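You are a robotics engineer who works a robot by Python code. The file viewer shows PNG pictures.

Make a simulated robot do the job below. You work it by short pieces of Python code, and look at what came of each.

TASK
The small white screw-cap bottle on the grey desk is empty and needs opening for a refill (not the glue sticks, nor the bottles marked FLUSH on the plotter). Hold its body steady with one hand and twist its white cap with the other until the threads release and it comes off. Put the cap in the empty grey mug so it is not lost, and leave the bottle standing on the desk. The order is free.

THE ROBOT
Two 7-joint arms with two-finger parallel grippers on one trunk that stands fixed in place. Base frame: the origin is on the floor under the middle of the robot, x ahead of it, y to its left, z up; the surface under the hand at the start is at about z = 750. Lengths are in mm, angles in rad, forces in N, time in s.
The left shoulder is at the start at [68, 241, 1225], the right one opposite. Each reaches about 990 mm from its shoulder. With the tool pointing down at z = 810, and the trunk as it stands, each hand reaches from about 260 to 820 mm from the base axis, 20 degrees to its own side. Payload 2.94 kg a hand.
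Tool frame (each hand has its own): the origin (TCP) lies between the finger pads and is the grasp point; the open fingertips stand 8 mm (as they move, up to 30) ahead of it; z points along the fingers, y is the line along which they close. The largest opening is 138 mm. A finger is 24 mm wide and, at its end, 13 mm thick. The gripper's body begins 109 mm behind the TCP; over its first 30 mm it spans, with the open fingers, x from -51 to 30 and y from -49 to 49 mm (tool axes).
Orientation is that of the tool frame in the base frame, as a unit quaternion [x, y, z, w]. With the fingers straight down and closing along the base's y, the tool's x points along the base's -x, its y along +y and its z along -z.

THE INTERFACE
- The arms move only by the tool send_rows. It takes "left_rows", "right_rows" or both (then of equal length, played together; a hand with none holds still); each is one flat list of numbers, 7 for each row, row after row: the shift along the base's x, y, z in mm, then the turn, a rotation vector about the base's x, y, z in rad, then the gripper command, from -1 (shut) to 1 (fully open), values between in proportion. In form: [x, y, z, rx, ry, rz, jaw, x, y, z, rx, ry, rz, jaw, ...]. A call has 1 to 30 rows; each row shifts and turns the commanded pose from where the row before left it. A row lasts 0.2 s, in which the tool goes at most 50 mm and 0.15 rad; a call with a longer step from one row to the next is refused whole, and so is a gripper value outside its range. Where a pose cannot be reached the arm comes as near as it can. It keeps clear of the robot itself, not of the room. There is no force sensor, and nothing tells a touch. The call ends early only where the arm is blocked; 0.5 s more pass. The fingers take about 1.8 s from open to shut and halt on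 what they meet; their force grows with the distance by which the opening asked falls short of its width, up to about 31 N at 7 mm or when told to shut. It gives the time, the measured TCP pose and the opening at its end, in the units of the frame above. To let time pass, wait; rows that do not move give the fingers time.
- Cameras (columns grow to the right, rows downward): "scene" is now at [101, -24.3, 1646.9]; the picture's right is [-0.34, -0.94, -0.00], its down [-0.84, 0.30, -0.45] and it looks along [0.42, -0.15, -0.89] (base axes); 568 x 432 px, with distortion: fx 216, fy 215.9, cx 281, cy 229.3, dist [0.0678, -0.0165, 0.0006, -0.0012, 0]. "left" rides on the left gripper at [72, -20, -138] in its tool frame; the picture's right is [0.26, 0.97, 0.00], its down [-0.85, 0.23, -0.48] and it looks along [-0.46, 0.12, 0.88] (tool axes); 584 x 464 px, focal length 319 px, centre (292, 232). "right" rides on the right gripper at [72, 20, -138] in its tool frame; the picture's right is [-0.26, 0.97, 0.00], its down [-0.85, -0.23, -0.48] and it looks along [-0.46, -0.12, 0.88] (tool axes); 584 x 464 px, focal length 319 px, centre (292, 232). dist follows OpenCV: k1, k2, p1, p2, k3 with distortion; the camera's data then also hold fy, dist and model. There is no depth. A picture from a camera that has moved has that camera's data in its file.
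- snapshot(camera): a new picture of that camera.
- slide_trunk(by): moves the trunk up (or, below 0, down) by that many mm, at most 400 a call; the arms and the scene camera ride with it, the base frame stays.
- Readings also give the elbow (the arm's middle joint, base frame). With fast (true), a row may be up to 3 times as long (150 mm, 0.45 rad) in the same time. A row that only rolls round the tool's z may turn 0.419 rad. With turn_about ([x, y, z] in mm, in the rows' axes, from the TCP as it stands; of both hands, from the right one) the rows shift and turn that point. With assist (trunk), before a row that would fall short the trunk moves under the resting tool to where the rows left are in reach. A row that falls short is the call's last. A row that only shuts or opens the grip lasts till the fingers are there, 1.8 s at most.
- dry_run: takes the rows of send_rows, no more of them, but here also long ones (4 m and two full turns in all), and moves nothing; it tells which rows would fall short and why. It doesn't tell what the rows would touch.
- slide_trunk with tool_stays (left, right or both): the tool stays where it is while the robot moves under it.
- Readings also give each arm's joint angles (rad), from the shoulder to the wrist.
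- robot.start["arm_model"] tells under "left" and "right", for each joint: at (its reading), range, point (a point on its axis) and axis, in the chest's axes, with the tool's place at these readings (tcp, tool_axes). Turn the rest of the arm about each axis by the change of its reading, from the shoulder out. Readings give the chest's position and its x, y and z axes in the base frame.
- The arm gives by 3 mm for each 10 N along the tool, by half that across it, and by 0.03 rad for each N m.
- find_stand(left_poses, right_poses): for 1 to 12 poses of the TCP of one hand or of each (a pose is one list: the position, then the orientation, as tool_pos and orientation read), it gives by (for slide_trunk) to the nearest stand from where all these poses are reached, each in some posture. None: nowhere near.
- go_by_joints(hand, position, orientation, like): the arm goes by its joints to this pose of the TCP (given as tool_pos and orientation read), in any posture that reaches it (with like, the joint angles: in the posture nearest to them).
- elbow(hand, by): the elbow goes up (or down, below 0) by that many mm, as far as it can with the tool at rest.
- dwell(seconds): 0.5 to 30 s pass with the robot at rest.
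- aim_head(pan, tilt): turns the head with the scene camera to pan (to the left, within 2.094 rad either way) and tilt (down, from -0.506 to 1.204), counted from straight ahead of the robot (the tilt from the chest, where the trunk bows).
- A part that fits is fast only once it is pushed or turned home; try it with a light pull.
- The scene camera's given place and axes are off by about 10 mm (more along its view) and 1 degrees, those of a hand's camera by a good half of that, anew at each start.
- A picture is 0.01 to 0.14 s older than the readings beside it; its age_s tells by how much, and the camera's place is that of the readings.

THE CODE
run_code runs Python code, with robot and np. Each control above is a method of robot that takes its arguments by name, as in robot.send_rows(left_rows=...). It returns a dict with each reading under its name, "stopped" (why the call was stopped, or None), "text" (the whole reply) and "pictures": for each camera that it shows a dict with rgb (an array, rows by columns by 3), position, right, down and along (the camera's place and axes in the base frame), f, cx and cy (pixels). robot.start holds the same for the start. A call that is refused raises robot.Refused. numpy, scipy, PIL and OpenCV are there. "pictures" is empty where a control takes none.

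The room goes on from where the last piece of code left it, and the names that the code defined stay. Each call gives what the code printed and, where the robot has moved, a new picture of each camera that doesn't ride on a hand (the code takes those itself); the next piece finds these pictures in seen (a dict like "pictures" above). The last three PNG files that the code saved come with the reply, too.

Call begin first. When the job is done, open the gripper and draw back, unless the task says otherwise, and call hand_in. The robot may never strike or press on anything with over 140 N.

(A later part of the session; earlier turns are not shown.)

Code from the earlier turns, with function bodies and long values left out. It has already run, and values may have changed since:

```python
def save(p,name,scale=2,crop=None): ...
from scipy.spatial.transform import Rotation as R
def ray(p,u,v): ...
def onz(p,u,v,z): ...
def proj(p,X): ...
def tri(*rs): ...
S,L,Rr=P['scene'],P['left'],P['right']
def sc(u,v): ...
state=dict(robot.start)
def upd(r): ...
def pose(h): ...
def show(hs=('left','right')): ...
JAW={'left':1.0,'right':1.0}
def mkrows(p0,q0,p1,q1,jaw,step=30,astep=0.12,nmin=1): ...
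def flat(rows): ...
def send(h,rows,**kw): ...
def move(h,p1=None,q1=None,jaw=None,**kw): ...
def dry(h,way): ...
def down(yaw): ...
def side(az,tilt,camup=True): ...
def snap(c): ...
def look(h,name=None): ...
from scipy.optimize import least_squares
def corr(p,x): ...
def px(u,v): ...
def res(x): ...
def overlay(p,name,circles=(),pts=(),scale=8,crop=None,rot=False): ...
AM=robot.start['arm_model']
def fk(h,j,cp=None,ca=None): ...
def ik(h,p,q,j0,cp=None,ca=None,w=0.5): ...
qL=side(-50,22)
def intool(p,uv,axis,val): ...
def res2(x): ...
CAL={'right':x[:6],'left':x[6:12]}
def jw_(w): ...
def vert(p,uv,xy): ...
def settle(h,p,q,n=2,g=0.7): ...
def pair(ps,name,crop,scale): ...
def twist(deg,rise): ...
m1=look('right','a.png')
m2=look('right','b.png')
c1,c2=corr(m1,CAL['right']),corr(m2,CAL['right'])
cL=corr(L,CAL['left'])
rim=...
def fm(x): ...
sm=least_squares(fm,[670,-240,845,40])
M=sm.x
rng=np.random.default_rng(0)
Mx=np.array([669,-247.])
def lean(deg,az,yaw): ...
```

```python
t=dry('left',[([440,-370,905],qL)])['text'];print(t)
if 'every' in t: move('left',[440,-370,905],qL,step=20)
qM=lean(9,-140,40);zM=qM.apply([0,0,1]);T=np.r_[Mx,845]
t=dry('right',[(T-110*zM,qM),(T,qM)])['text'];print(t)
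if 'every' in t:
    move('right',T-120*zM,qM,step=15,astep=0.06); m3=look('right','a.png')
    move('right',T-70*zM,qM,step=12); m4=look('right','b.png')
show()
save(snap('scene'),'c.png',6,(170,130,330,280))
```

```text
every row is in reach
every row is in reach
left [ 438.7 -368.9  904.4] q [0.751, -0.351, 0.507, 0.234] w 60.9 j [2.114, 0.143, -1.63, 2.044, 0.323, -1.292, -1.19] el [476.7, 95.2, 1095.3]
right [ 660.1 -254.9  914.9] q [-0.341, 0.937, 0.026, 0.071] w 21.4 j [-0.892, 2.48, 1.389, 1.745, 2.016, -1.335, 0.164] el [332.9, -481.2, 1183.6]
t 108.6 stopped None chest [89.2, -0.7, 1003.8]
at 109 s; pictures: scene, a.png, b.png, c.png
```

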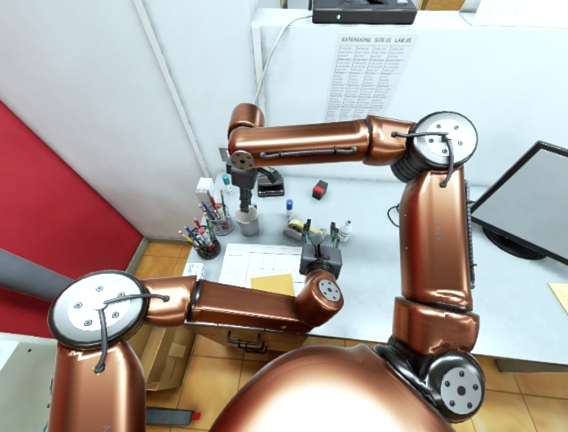

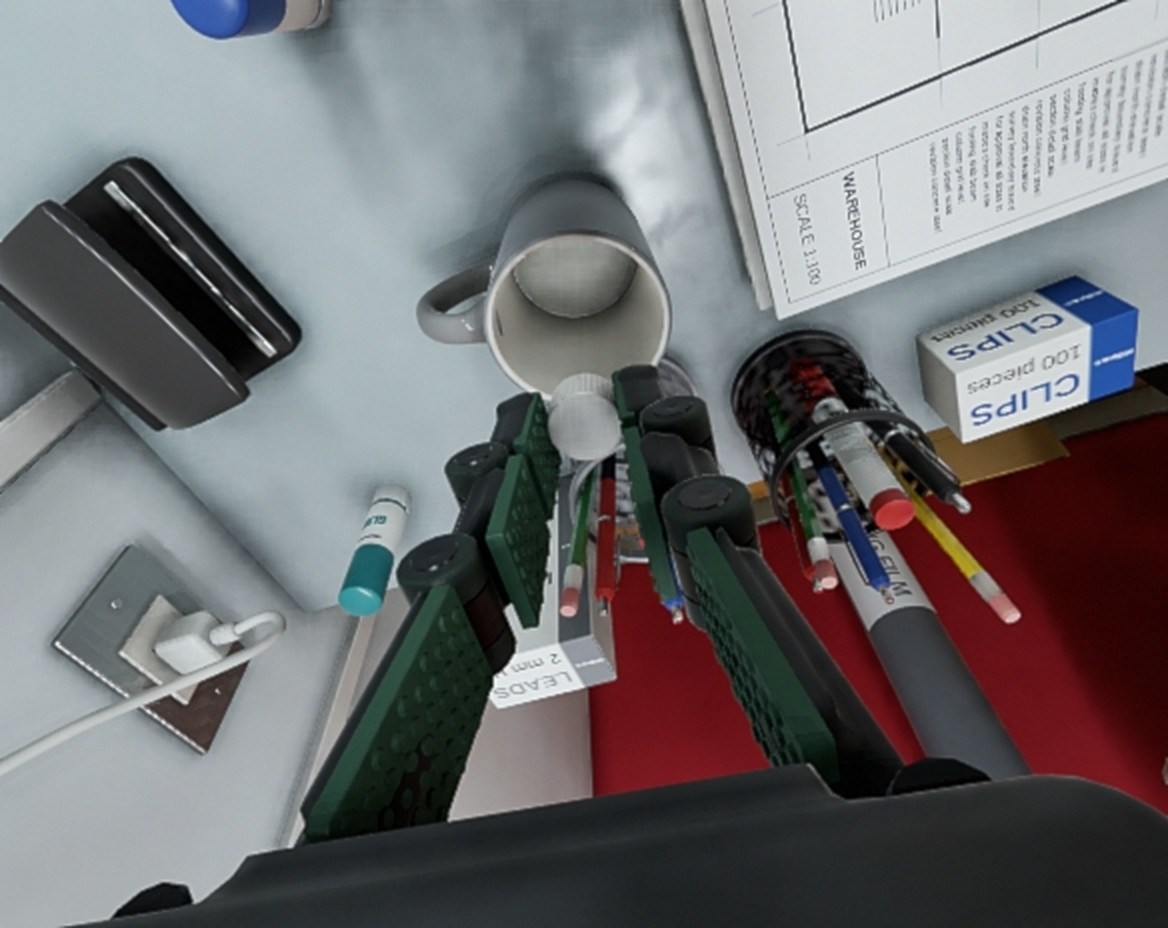

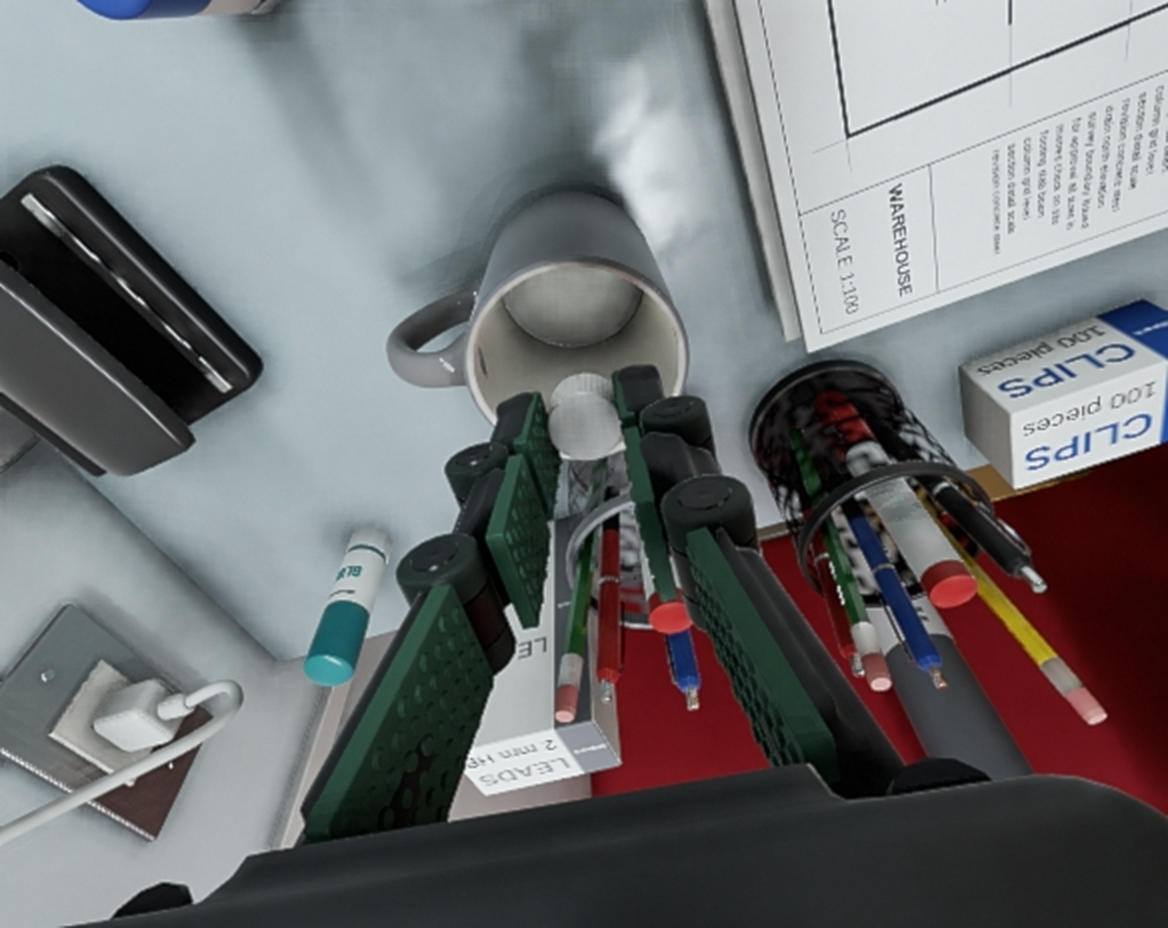

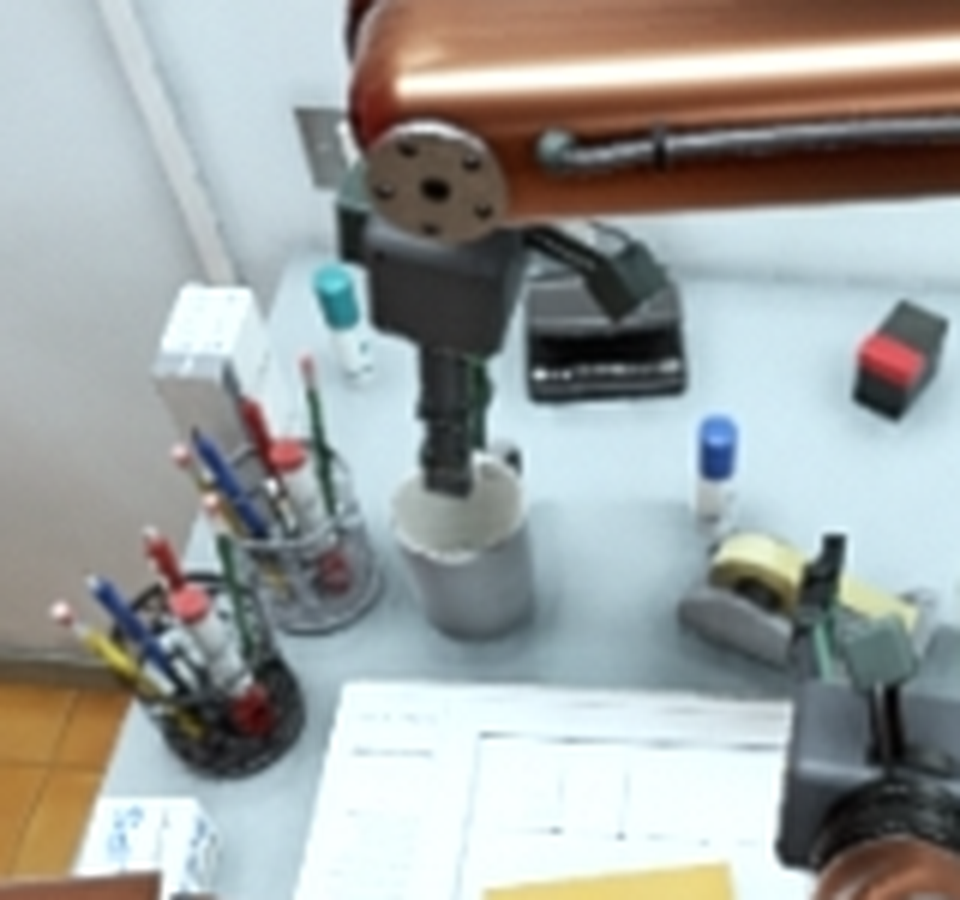

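```python
c3,c4=corr(m3,CAL['right']),corr(m4,CAL['right'])
rim2=[rim[0],rim[1],(c3,[(484,320),(495,272),(530,239),(578,228),(630,244),(662,278),(672,320),(662,358),(500,368),(522,390)]),
(c4,[(464,365),(475,310),(515,270),(576,255),(635,272),(675,310),(690,360),(683,390),(476,405),(490,422)])]
def fm(x): return [np.linalg.norm(onz(p,*px(*uv),x[2])[:2]-x[:2])-x[3] for p,uvs in rim2 for uv in uvs]
sm=least_squares(fm,[670,-240,845,40]);print(sm.x,np.array(sm.fun));M=sm.x
for z in (835,845,855):
    s_=least_squares(lambda x:fm([x[0],x[1],z,x[2]]),[670,-240,40]);print(z,s_.x,s_.cost)
overlay(c4,'a.png',[tuple(M),(*M[:3],M[3]-4),(M[0],M[1],752,M[3]-2)],scale=6,crop=(200,70,380,250))
```

```text
[ 669.3 -249.4  842.5   40. ] [-0.9  1.1  1.2  0.2  1.2  0.7 -1.5 -1.1 -1.2 -1.4  0.9  1.  -0.2  1.4  1.8  1.4  0.5  0.1 -0.4 -0.7 -0.9 -1.   0.2  0.4  0.1 -0.7 -1.6 -1.3 -0.1 -0.1  0.7
  0.3]
835 [ 672.2 -247.9   41.3] 16.457339121266273
845 [ 668.3 -249.9   39.6] 15.151848991035934
855 [ 664.5 -252.    38. ] 18.998640584403844
at 109 s; pictures: a.png
```

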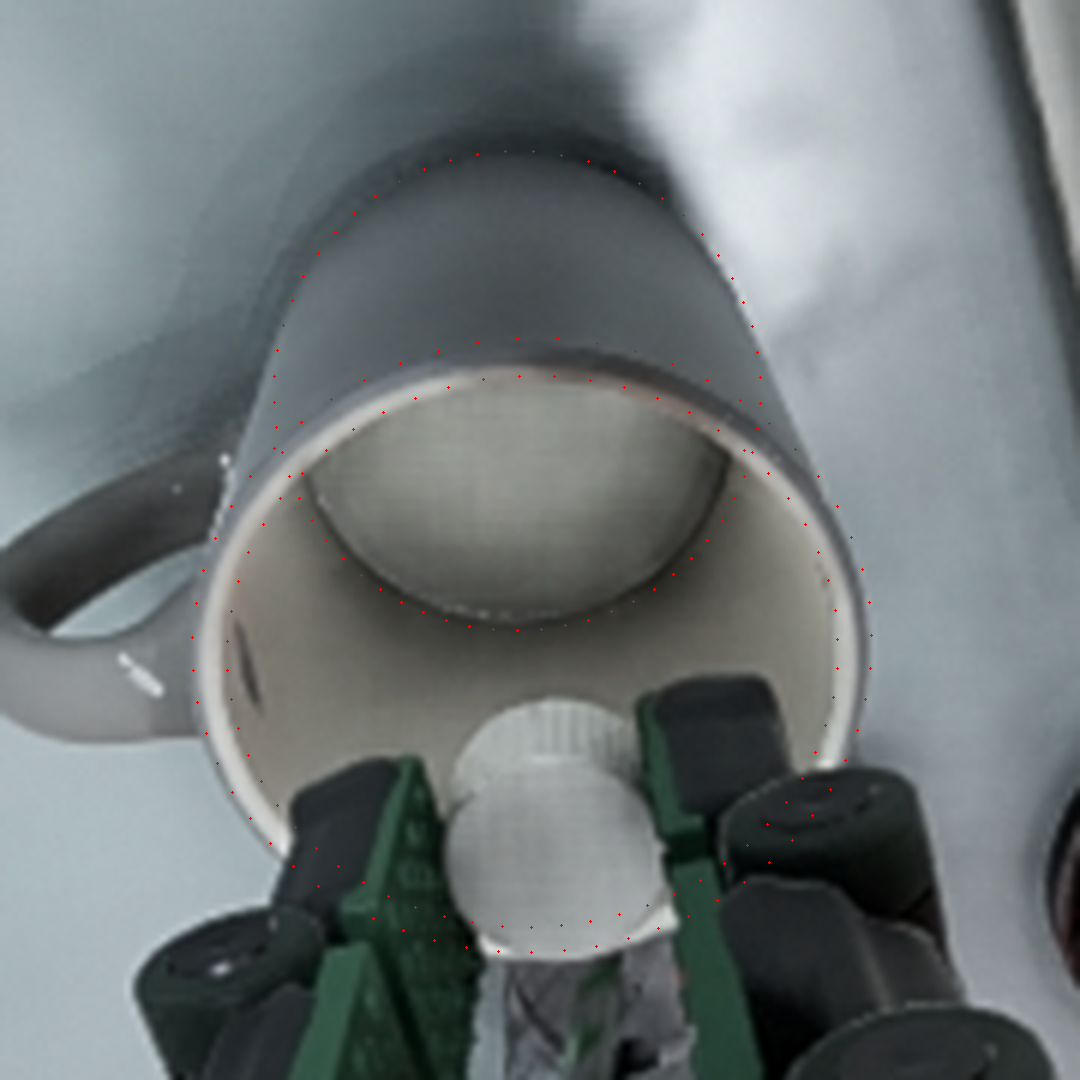

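```python
T=np.array([667.3,-250.8,838.])
print(dry('right',[(T-40*zM,qM),(T,qM)])['text'])
move('right',T-40*zM,qM,step=8);show(['right'])
move('right',T-15*zM,qM,step=6);show(['right'])
m5=look('right');overlay(corr(m5,CAL['right']),'a.png',[tuple(M)],scale=5,crop=(190,80,400,290))
```

```text
every row is in reach
right [ 663.6 -252.2  876.2] q [-0.341, 0.936, 0.029, 0.076] w 21.4 j [-0.934, 2.485, 1.347, 1.778, 1.977, -1.243, 0.173] el [338.5, -480.4, 1173.2]
t 110.1 stopped None chest [89.3, -0.7, 1003.7]
right [ 665.5 -252.2  854. ] q [-0.341, 0.937, 0.027, 0.077] w 21.4 j [-0.956, 2.496, 1.319, 1.798, 1.944, -1.194, 0.19] el [344.1, -479.6, 1165.6]
t 111.2 stopped None chest [89.4, -0.7, 1003.7]
at 111 s; pictures: scene, a.png
```

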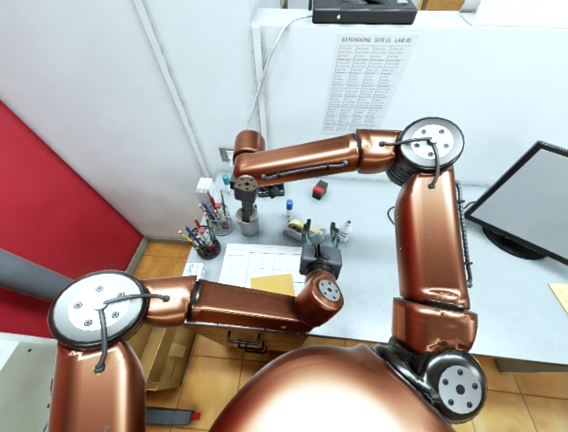

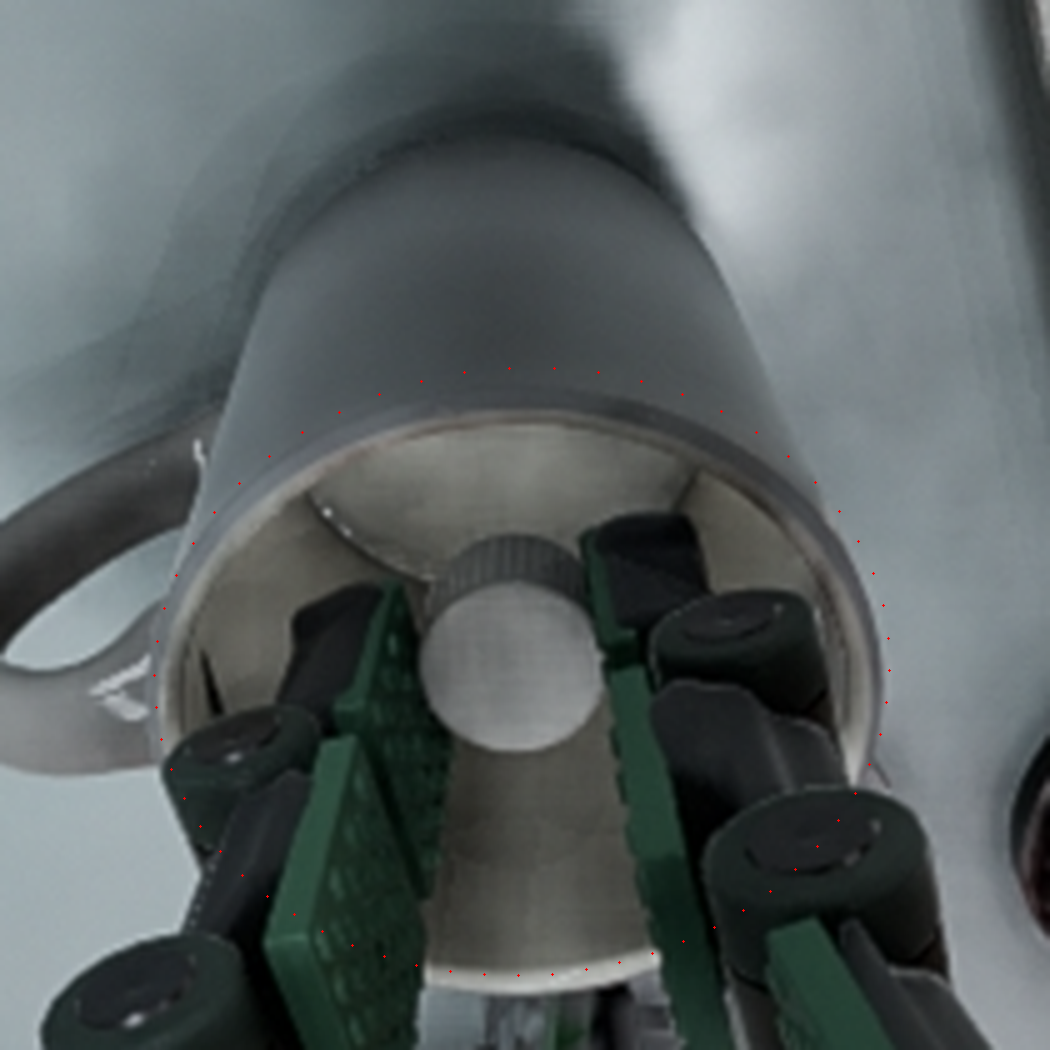

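```python
move('right',T+[0.7,0.7,2],qM,step=5);show(['right'])
m6=look('right')
send('right',[[0,0,0,0,0,0,jw_(28)]]*4);show(['right'])
m7=look('right')
pair([m6,m7],'a.png',(190,80,400,290),3.3)
move('right',T-50*zM,qM,step=10)
move('right',T-120*zM+[15,12,0],qM,step=15);show(['right'])
m8=look('right','b.png')
```

```text
right [ 667.3 -251.5  840. ] q [-0.341, 0.937, 0.024, 0.073] w 21.4 j [-0.934, 2.513, 1.265, 1.798, 1.955, -1.161, 0.187] el [346.6, -474.6, 1169.0]
t 112.3 stopped None chest [88.6, -1.3, 1000.9]
right [ 666.5 -251.1  839.3] q [-0.341, 0.937, 0.024, 0.073] w 27.5 j [-0.934, 2.513, 1.265, 1.798, 1.953, -1.159, 0.187] el [345.5, -471.7, 1169.9]
t 113.4 stopped None chest [88.8, -1.2, 1000.9]
right [ 669.  -250.6  955.2] q [-0.342, 0.937, 0.028, 0.071] w 27.5 j [-0.798, 2.519, 1.356, 1.646, 2.094, -1.396, 0.115] el [333.5, -465.6, 1199.8]
t 116.3 stopped None chest [89.5, -0.6, 1002.6]
at 116 s; pictures: scene, a.png, b.png
```

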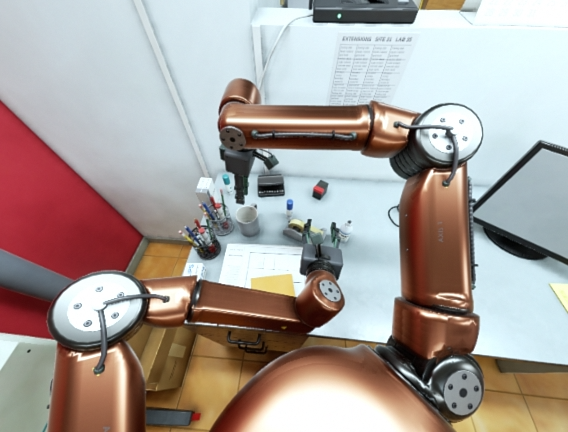

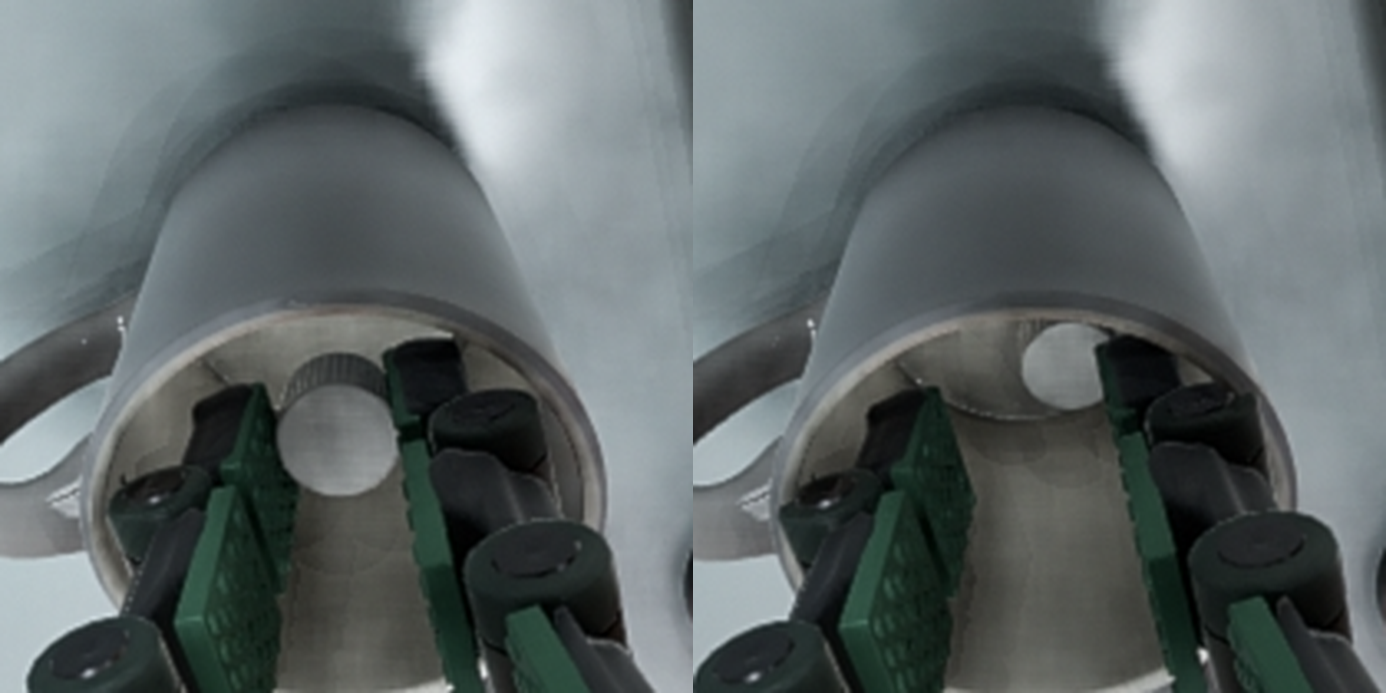

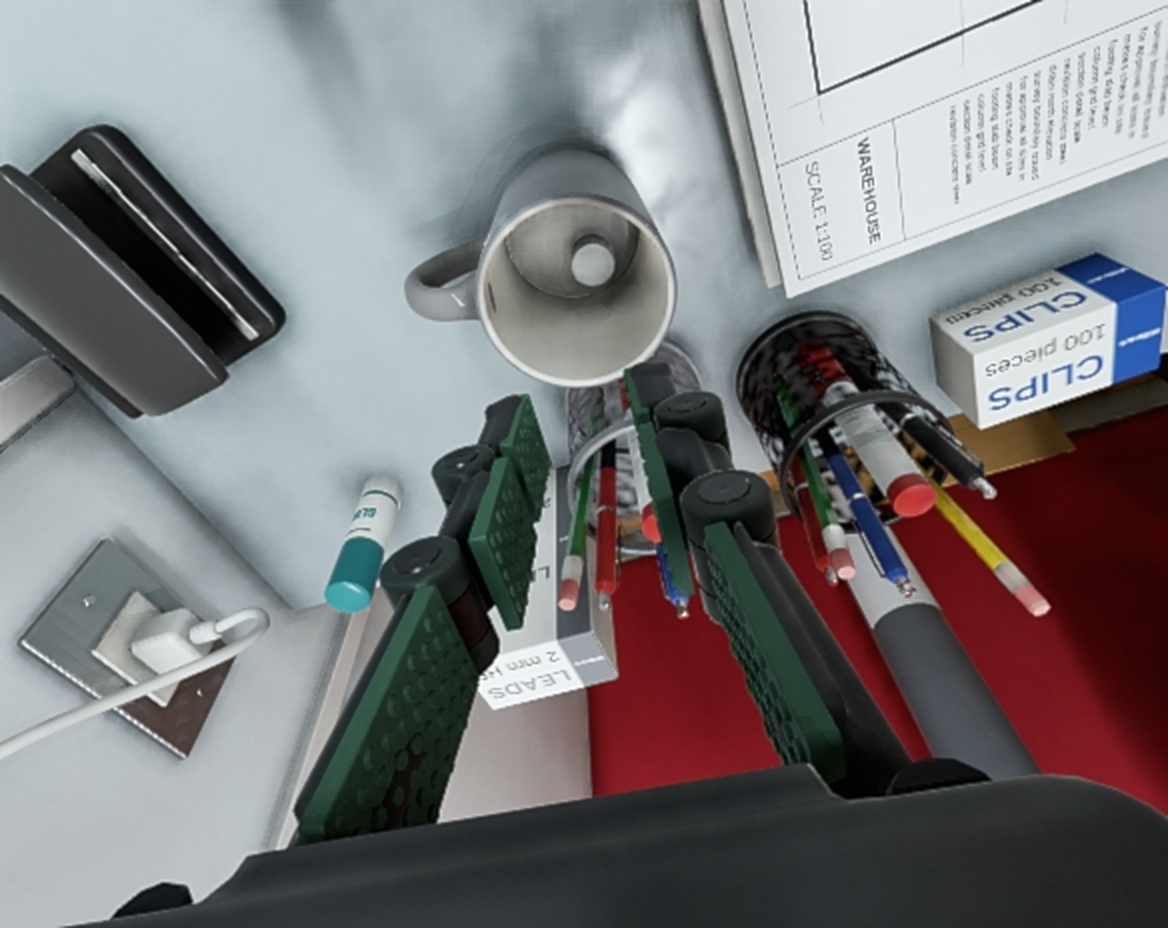

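```python
way=[([640,-300,1000],qM),([560,-480,1020],down(30))]
t=dry('right',way)['text'];print(t)
if 'every' in t:
    for p_,q_ in way: move('right',p_,q_,step=25)
r=upd(robot.slide_trunk(by=100));show()
r=upd(robot.send_rows(left_rows=[0,0,0,0,0,0,1],right_rows=[0,0,0,0,0,0,1]));JAW.update(left=1,right=1)
upd(robot.dwell(seconds=2));show()
fl_=look('left','a.png');fr_=look('right','b.png')
save(snap('scene'),'c.png',5,(170,130,400,320))
```

```text
every row is in reach
left [ 441.9 -368.3 1004. ] q [0.752, -0.351, 0.506, 0.234] w 60.9 j [1.969, 0.162, -1.625, 1.986, 0.297, -1.201, -1.243] el [447.8, 118.5, 1187.8]
right [ 561.6 -482.4 1120.5] q [-0.256, 0.967, -0.001, -0.001] w 27.5 j [-0.45, 2.375, 0.754, 1.471, 2.26, -1.618, -0.202] el [202.4, -502.0, 1345.6]
t 121.3 stopped None chest [52.1, -1.3, 1103.3]
left [ 441.2 -368.4 1004.2] q [0.752, -0.353, 0.505, 0.235] w 138.0 j [1.97, 0.164, -1.623, 1.986, 0.302, -1.196, -1.246] el [445.3, 121.7, 1190.1]
right [ 562.  -480.2 1122.4] q [-0.256, 0.967, 0.002, -0.001] w 138.0 j [-0.454, 2.377, 0.756, 1.466, 2.264, -1.62, -0.206] el [205.0, -501.2, 1342.9]
t 125.2 stopped None chest [51.2, -0.9, 1103.4]
at 125 s; pictures: scene, a.png, b.png, c.png
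```

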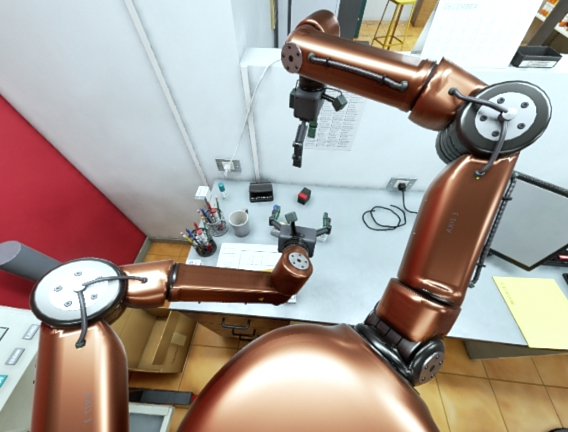

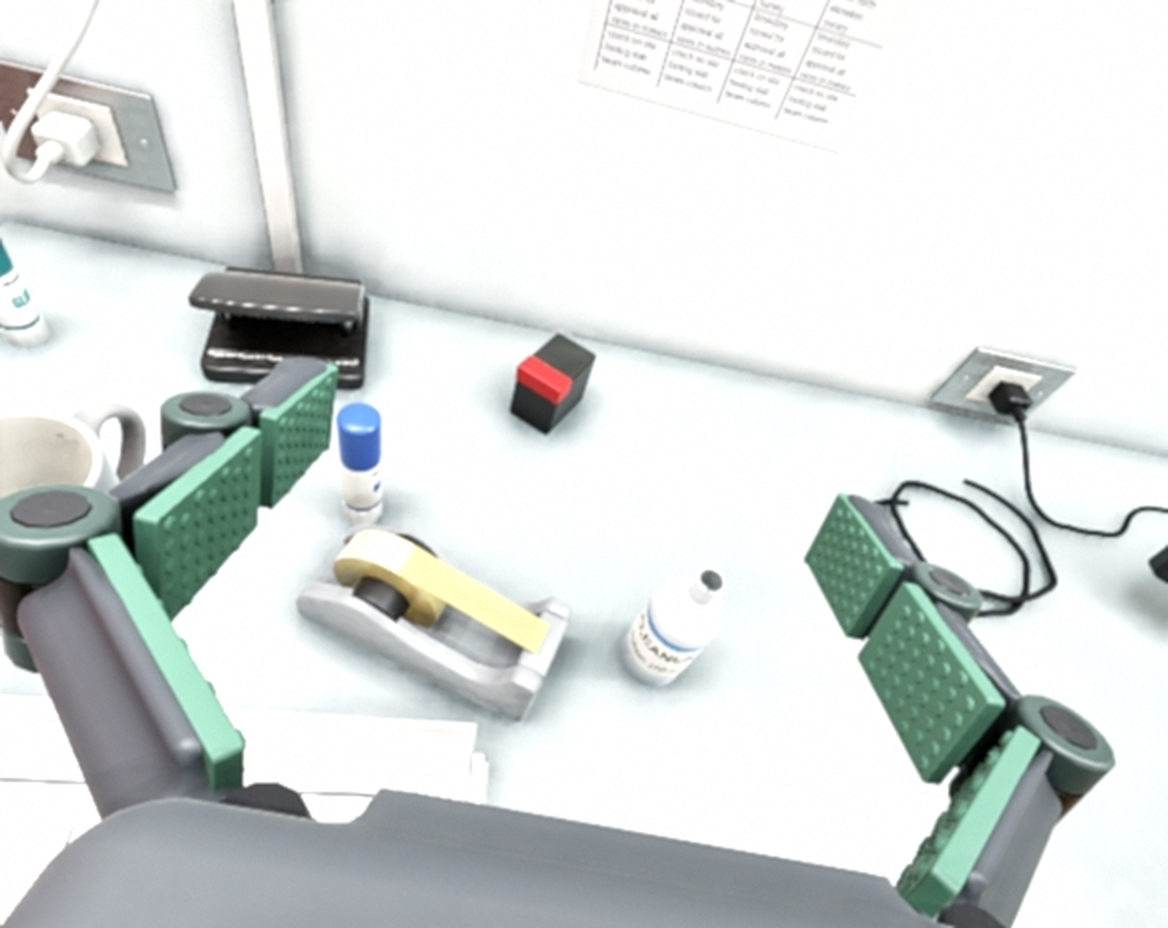

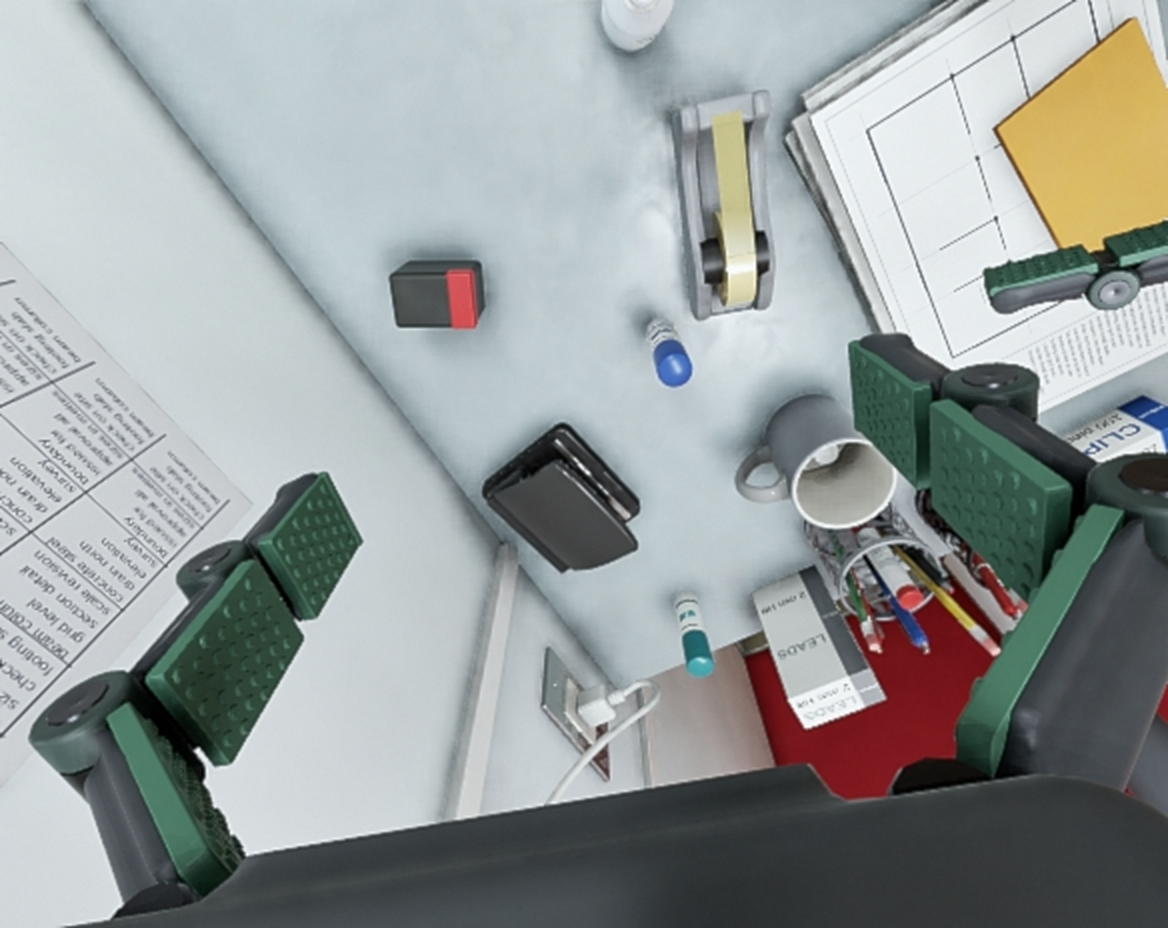

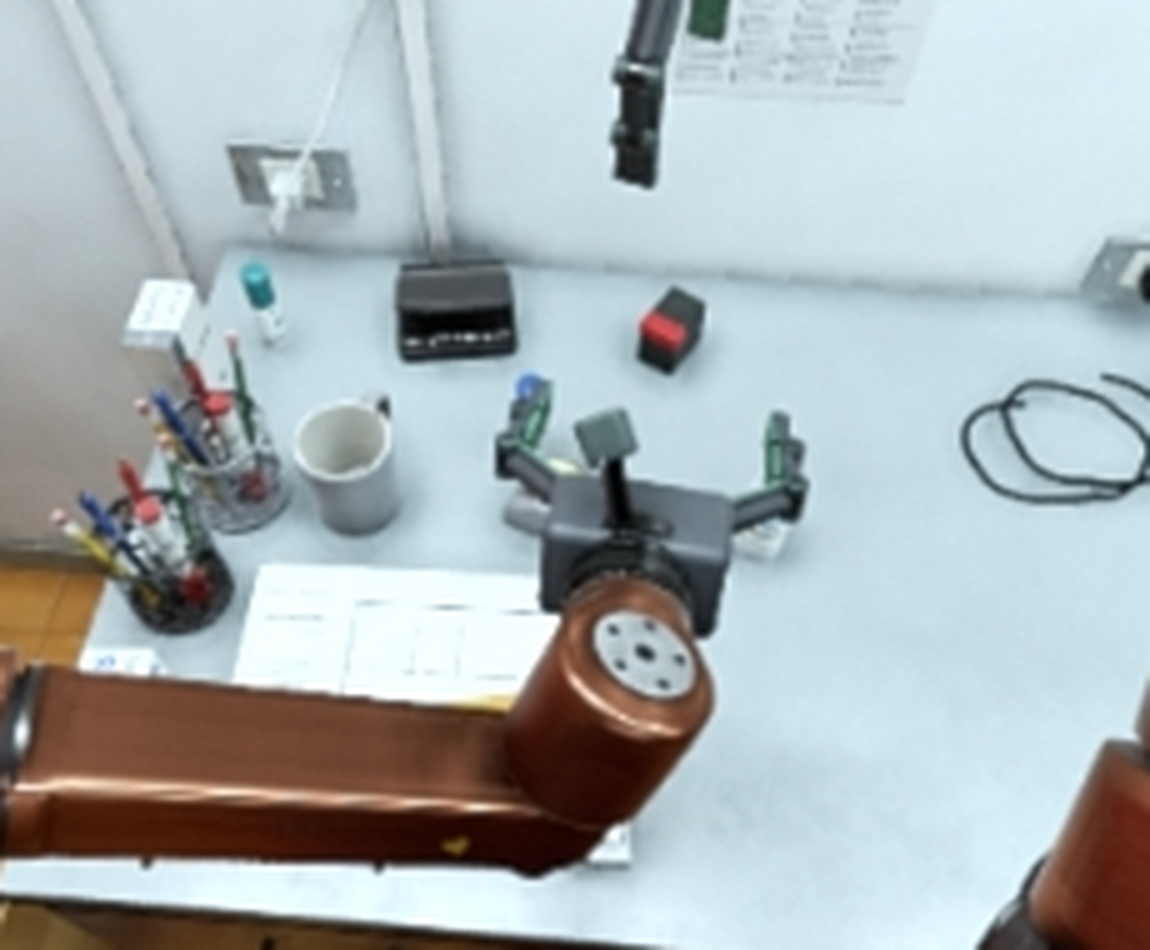

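Request:
hand_in()

```text
Handed in.
```

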